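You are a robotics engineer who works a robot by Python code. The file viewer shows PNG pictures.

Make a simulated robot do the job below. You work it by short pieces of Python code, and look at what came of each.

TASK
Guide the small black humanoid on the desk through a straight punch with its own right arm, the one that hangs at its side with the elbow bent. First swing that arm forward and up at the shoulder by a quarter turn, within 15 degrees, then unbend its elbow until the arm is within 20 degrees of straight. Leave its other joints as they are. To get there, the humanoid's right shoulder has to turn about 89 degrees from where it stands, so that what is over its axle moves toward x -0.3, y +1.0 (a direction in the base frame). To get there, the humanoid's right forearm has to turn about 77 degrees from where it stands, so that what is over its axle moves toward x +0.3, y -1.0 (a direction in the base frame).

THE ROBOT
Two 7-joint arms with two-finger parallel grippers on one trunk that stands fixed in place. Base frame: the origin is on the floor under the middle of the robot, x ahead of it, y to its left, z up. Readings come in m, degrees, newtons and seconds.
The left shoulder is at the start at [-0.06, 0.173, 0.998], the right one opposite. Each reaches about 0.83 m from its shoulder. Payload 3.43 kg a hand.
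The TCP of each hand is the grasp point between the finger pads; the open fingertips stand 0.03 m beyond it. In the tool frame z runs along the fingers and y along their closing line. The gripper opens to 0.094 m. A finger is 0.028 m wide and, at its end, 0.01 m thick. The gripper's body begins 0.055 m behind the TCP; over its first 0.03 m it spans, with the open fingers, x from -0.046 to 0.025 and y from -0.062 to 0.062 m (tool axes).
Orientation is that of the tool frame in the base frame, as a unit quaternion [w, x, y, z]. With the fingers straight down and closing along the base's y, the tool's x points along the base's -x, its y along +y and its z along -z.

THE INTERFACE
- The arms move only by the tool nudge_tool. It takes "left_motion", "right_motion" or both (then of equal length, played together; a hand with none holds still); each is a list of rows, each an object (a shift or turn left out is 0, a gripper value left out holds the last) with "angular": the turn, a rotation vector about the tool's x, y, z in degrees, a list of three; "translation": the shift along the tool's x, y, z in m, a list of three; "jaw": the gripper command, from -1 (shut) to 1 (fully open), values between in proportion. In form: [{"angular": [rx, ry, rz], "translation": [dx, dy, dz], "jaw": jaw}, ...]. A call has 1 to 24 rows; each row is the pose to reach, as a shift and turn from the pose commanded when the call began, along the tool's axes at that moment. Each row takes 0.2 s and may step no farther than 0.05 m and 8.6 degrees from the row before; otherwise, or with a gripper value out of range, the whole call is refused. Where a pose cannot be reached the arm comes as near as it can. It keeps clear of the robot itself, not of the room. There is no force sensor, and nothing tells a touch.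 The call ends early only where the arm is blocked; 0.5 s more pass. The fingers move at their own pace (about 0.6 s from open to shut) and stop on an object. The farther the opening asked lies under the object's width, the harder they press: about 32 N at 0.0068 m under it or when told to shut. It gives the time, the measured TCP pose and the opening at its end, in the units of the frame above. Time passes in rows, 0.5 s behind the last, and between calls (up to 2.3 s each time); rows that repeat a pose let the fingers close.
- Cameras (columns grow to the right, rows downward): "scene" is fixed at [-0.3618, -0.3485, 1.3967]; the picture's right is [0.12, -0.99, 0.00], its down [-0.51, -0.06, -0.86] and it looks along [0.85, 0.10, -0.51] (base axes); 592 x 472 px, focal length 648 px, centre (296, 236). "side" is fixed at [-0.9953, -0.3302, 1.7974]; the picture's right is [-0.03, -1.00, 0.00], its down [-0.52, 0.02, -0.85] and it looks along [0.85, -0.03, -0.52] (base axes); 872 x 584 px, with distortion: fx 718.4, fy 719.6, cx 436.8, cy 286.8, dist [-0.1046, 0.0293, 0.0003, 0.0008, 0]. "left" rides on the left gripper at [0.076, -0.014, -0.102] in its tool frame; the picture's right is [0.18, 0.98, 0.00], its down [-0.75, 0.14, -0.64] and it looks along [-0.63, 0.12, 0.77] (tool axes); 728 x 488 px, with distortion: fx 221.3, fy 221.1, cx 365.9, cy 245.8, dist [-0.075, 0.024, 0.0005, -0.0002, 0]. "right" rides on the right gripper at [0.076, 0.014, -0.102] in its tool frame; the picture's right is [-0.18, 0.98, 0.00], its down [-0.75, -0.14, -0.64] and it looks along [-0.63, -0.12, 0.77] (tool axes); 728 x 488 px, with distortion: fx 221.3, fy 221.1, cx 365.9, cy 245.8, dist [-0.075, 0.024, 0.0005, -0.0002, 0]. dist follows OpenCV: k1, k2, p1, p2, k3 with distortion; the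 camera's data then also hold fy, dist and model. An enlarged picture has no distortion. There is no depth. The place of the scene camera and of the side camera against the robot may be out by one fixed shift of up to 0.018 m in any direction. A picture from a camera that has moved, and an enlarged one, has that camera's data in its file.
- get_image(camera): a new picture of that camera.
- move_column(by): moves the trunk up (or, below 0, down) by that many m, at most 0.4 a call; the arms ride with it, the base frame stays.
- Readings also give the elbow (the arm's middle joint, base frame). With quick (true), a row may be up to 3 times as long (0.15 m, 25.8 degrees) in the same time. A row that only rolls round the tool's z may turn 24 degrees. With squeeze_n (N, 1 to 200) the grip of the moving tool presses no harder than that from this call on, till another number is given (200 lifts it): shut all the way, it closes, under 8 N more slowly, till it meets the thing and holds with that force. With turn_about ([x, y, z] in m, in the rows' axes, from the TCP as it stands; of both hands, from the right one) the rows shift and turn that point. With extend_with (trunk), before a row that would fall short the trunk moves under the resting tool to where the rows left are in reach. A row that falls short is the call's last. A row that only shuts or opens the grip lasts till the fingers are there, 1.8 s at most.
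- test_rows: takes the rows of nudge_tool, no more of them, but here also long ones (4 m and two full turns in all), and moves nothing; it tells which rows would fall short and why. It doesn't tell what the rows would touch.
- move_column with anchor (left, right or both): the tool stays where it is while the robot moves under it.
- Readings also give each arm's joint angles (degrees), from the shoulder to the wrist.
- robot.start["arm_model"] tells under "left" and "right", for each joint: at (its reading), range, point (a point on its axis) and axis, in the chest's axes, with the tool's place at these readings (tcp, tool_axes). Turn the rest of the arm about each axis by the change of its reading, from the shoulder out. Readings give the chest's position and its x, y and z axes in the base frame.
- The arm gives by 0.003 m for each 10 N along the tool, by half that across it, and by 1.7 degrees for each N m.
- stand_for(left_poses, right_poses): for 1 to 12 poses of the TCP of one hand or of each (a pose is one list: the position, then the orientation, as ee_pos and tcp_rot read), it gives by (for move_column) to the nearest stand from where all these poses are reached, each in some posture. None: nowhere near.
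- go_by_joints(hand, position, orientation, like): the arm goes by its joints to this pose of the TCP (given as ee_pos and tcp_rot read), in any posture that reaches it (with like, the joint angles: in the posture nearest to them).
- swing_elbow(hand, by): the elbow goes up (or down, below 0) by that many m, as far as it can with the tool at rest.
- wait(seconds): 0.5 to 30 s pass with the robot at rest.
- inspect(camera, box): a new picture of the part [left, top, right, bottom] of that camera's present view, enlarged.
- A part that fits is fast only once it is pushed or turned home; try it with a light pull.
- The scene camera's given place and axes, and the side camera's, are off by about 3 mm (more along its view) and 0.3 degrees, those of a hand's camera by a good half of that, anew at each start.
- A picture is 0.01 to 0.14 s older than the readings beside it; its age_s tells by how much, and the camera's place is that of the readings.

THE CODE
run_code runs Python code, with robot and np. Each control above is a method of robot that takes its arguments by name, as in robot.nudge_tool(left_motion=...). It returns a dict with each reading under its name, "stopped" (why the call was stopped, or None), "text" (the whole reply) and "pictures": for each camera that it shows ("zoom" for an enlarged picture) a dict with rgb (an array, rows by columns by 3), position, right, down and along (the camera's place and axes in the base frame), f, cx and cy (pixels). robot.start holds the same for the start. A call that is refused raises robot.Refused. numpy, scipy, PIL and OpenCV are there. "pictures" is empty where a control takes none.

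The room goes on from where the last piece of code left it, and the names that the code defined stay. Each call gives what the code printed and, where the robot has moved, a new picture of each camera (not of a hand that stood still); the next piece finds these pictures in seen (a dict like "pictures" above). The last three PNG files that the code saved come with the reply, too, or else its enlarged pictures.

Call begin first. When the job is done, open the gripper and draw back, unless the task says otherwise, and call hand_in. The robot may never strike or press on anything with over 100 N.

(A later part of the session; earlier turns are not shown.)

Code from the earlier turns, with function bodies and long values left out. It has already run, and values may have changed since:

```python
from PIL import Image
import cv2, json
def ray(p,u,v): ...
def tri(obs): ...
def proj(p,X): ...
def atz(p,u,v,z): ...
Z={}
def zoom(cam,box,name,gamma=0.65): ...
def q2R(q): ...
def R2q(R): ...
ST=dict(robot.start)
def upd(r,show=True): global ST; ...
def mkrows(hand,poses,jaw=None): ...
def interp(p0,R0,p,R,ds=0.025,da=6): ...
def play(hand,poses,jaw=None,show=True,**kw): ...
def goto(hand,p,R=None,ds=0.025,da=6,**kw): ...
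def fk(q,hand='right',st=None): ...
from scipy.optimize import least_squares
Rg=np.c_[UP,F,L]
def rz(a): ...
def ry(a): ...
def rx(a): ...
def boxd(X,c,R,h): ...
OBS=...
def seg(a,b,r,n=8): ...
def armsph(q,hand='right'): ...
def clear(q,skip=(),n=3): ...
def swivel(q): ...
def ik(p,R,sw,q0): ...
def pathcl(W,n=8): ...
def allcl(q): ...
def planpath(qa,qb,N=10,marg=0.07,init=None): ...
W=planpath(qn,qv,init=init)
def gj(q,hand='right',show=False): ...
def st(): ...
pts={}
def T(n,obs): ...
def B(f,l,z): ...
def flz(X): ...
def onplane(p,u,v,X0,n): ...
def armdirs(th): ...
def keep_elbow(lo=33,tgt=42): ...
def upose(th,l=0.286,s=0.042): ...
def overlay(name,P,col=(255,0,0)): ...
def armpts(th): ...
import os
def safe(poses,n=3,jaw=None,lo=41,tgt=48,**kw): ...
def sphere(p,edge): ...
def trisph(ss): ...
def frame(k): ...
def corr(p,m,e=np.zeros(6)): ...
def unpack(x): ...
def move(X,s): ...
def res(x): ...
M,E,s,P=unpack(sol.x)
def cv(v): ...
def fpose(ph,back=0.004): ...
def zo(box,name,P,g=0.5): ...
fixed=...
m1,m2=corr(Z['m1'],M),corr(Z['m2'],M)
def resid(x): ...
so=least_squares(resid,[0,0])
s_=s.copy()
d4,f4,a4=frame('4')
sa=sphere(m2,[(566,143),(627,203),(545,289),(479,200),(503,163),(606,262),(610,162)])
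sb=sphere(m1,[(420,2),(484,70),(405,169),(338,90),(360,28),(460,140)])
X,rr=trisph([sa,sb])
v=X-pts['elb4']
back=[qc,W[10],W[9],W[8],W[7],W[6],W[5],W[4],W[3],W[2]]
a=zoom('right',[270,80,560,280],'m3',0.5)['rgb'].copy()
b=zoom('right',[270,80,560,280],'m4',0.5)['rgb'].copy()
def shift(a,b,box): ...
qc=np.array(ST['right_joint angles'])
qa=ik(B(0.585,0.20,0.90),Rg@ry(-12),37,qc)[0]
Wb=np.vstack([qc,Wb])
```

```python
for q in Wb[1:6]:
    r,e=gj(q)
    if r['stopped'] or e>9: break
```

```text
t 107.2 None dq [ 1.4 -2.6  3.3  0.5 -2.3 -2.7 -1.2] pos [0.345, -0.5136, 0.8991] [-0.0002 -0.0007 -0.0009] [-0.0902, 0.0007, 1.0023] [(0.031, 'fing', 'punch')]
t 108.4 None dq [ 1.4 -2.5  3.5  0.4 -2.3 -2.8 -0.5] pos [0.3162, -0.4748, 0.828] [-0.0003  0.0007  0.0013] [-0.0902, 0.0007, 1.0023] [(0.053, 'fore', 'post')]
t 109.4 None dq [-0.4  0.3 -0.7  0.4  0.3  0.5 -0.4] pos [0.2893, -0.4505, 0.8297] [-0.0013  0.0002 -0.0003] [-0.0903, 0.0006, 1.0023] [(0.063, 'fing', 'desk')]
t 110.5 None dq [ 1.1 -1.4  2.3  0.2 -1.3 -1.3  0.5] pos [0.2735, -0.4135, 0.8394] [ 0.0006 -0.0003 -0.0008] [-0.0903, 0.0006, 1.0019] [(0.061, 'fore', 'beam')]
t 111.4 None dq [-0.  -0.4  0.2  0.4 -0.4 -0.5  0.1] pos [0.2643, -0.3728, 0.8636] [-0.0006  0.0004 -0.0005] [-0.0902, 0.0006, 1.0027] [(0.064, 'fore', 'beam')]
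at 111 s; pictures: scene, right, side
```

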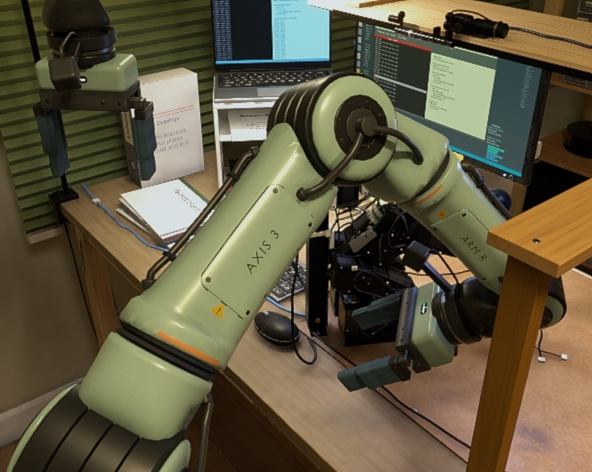

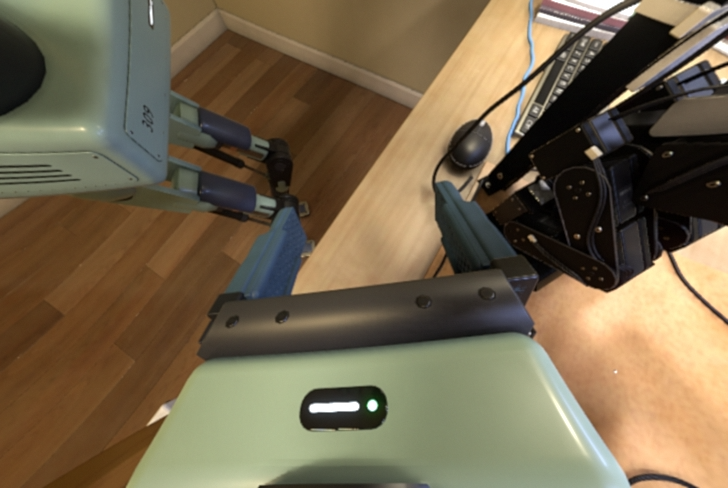

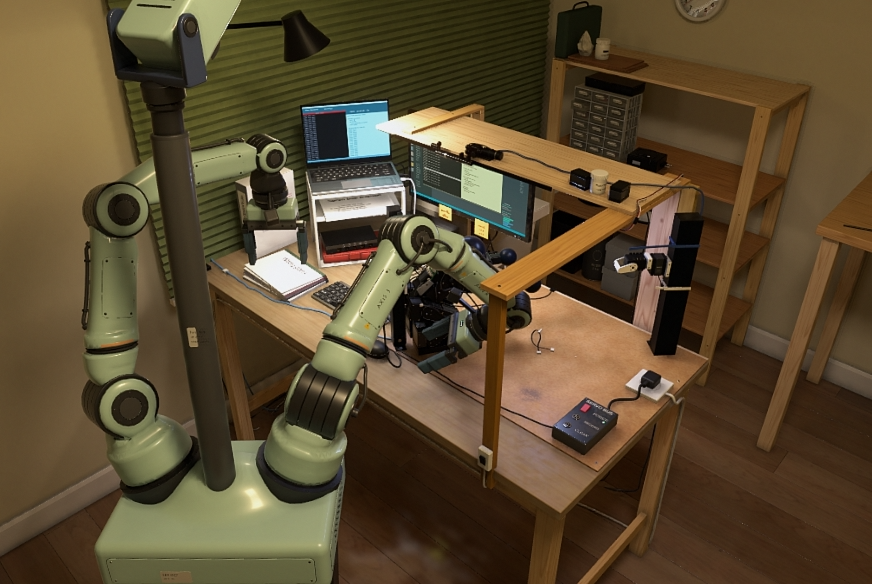

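```python
for q in Wb[6:]:
    r,e=gj(q)
    if r['stopped'] or e>14: break
for cam,box,ref,n in (('scene',[300,140,520,360],'ref_sc','f_sc'),('side',[380,220,520,360],'ref_sd','f_sd')):
    p=zoom(cam,box,n)
    g=lambda im:((im/255.)**0.65*255).astype(np.uint8)
    Image.fromarray(np.hstack([g(Z[ref]['rgb']),g(p['rgb'])])).save(n+'.png')
zoom('left',[0,110,200,290],'lw4',0.55);overlay('lw4',fixed+[fpose(77.5,0)[0]]);os.remove('lw4.png')
```

```text
t 112.5 None dq [-0.2 -0.4 -0.   0.4 -0.1 -0.2 -0.1] pos [0.27, -0.3403, 0.9075] [ 0.0002 -0.0001  0.    ] [-0.0902, 0.0006, 1.0022] [(0.065, 'elbow', 'beam')]
t 113.6 None dq [ 1.1 -0.6  1.7  0.3 -0.5 -0.6  0.4] pos [0.279, -0.3198, 0.9616] [-0.0001  0.0005  0.0007] [-0.0904, 0.0004, 1.0024] [(0.062, 'elbow', 'beam')]
t 114.8 None dq [-3.6  0.2 -4.2  0.1  0.4  0.6 -0.6] pos [0.2823, -0.3153, 1.0227] [ 0.0003 -0.0004 -0.0002] [-0.0903, 0.0008, 1.0025] [(0.065, 'wrist', 'beam')]
t 115.8 None dq [-4.5 -0.2 -4.5  0.1  0.   0.2 -0. ] pos [0.2718, -0.3236, 1.089] [0.0001 0.0002 0.0002] [-0.0901, 0.0005, 1.0023] [(0.065, 'wrist', 'beam')]
t 116.9 None dq [-0.7 -0.3 -0.5  0.1 -0.1 -0.2  0. ] pos [0.2451, -0.3457, 1.1521] [ 0.0013 -0.0002 -0.0002] [-0.0902, 0.0005, 1.0023] [(0.08, 'hand', 'beam')]
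t 118.0 None dq [-4.2 -0.3 -2.5 -0.  -1.1 -0.3  1.2] pos [0.2041, -0.3608, 1.2152] [ 0.001  -0.0003 -0.    ] [-0.0902, 0.0006, 1.0021] [(0.099, 'hand', 'beam')]
at 118 s; pictures: scene, right, side, f_sc.png, f_sd.png, lw4_o.png
```

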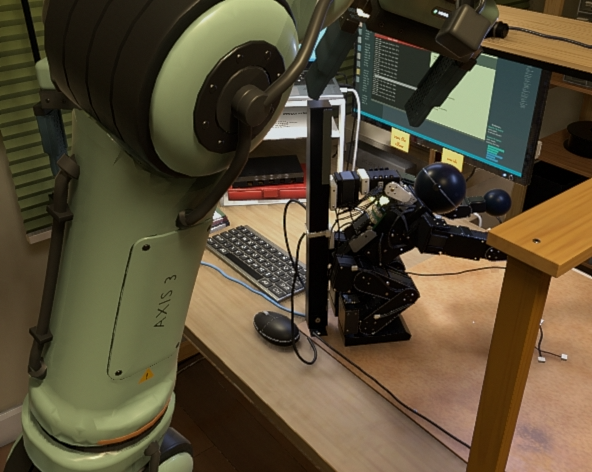

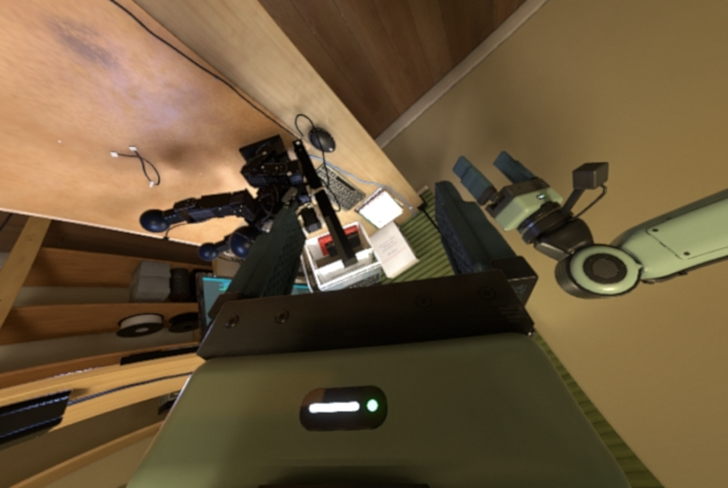

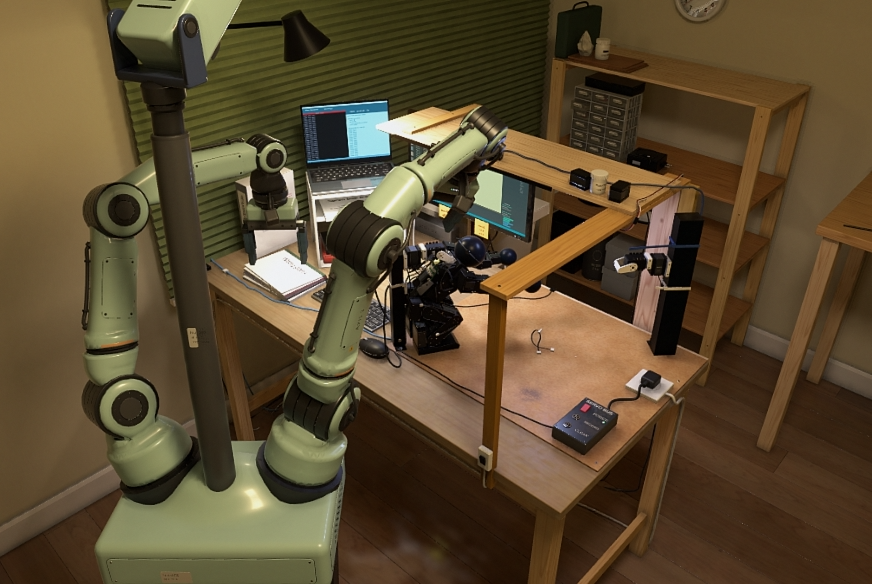

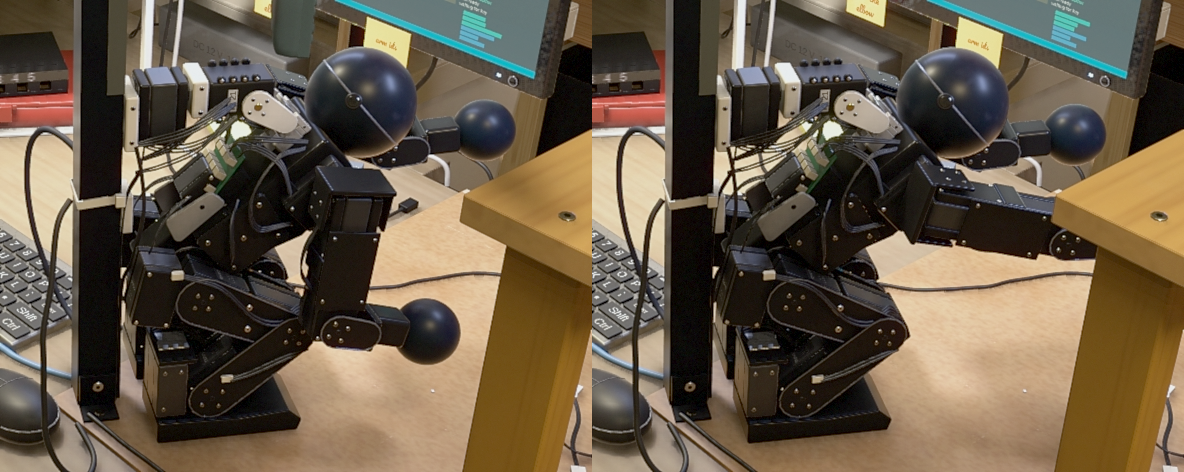

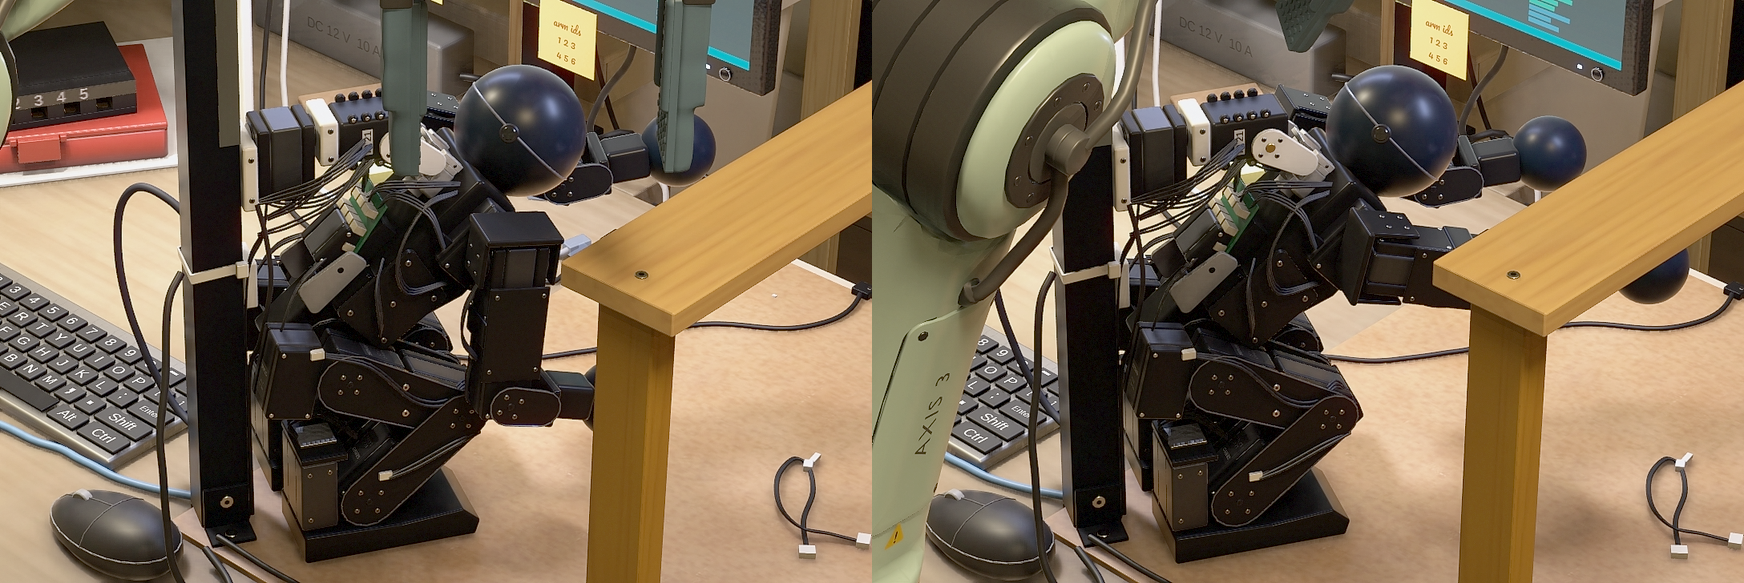

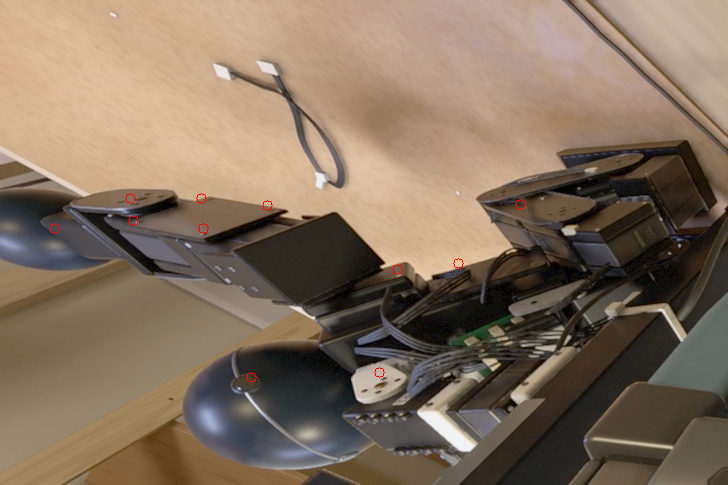

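```python
a,b=Z['ref_sc']['rgb'],Z['f_sc']['rgb'];f=Z['f_sc']['f']
for n,box,X in (('left fist',(445,95,520,165),pts['Lfist']),('left elbow',(372,148,430,172),P['Lelb']),('head',(305,45,420,155),P['ear']),('torso',(160,140,290,260),P['torso screw']),('foot',(145,340,300,445),P['thigh screw2'])):
    sh=shift(a,b,box);print(n,sh,'mm',(sh*np.linalg.norm(X-Z['f_sc']['position'])/f*1000).round(1))
p=zoom('right',[130,170,290,270],'fin',0.5);Z['fin']=corr(p,M)
overlay('fin',[pts[n+'4'] for n in('RU','FU','RL','FL','elb')]+[B(0.7128,0.2928,0.8957)]);os.remove('fin.png')
print(ST['right_grip_width'],ST['left_grip_width'])
```

```text
left fist [-0.87  4.09] mm [-0.7  3.3]
left elbow [-1.03  1.62] mm [-0.8  1.2]
head [-0.05  0.05] mm [-0.  0.]
torso [-0.  -0.3] mm [-0.  -0.2]
foot [-1.56  0.4 ] mm [-1.1  0.3]
0.0935 0.0939
at 118 s; pictures: fin_o.png
```

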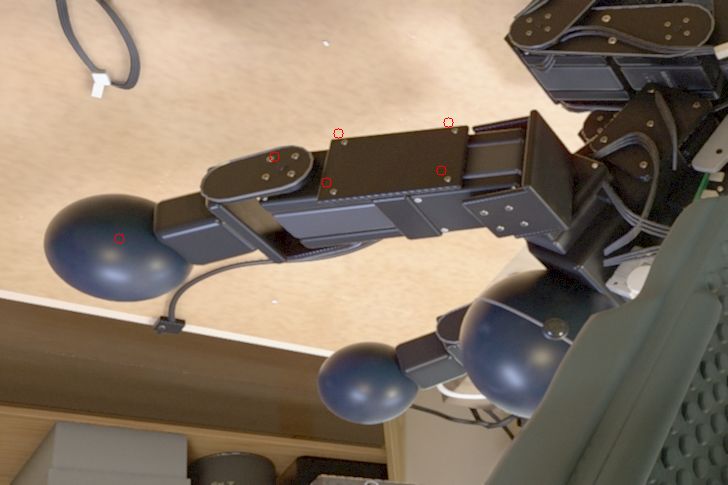

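Request:
hand_in()

```text
Handed in.
```

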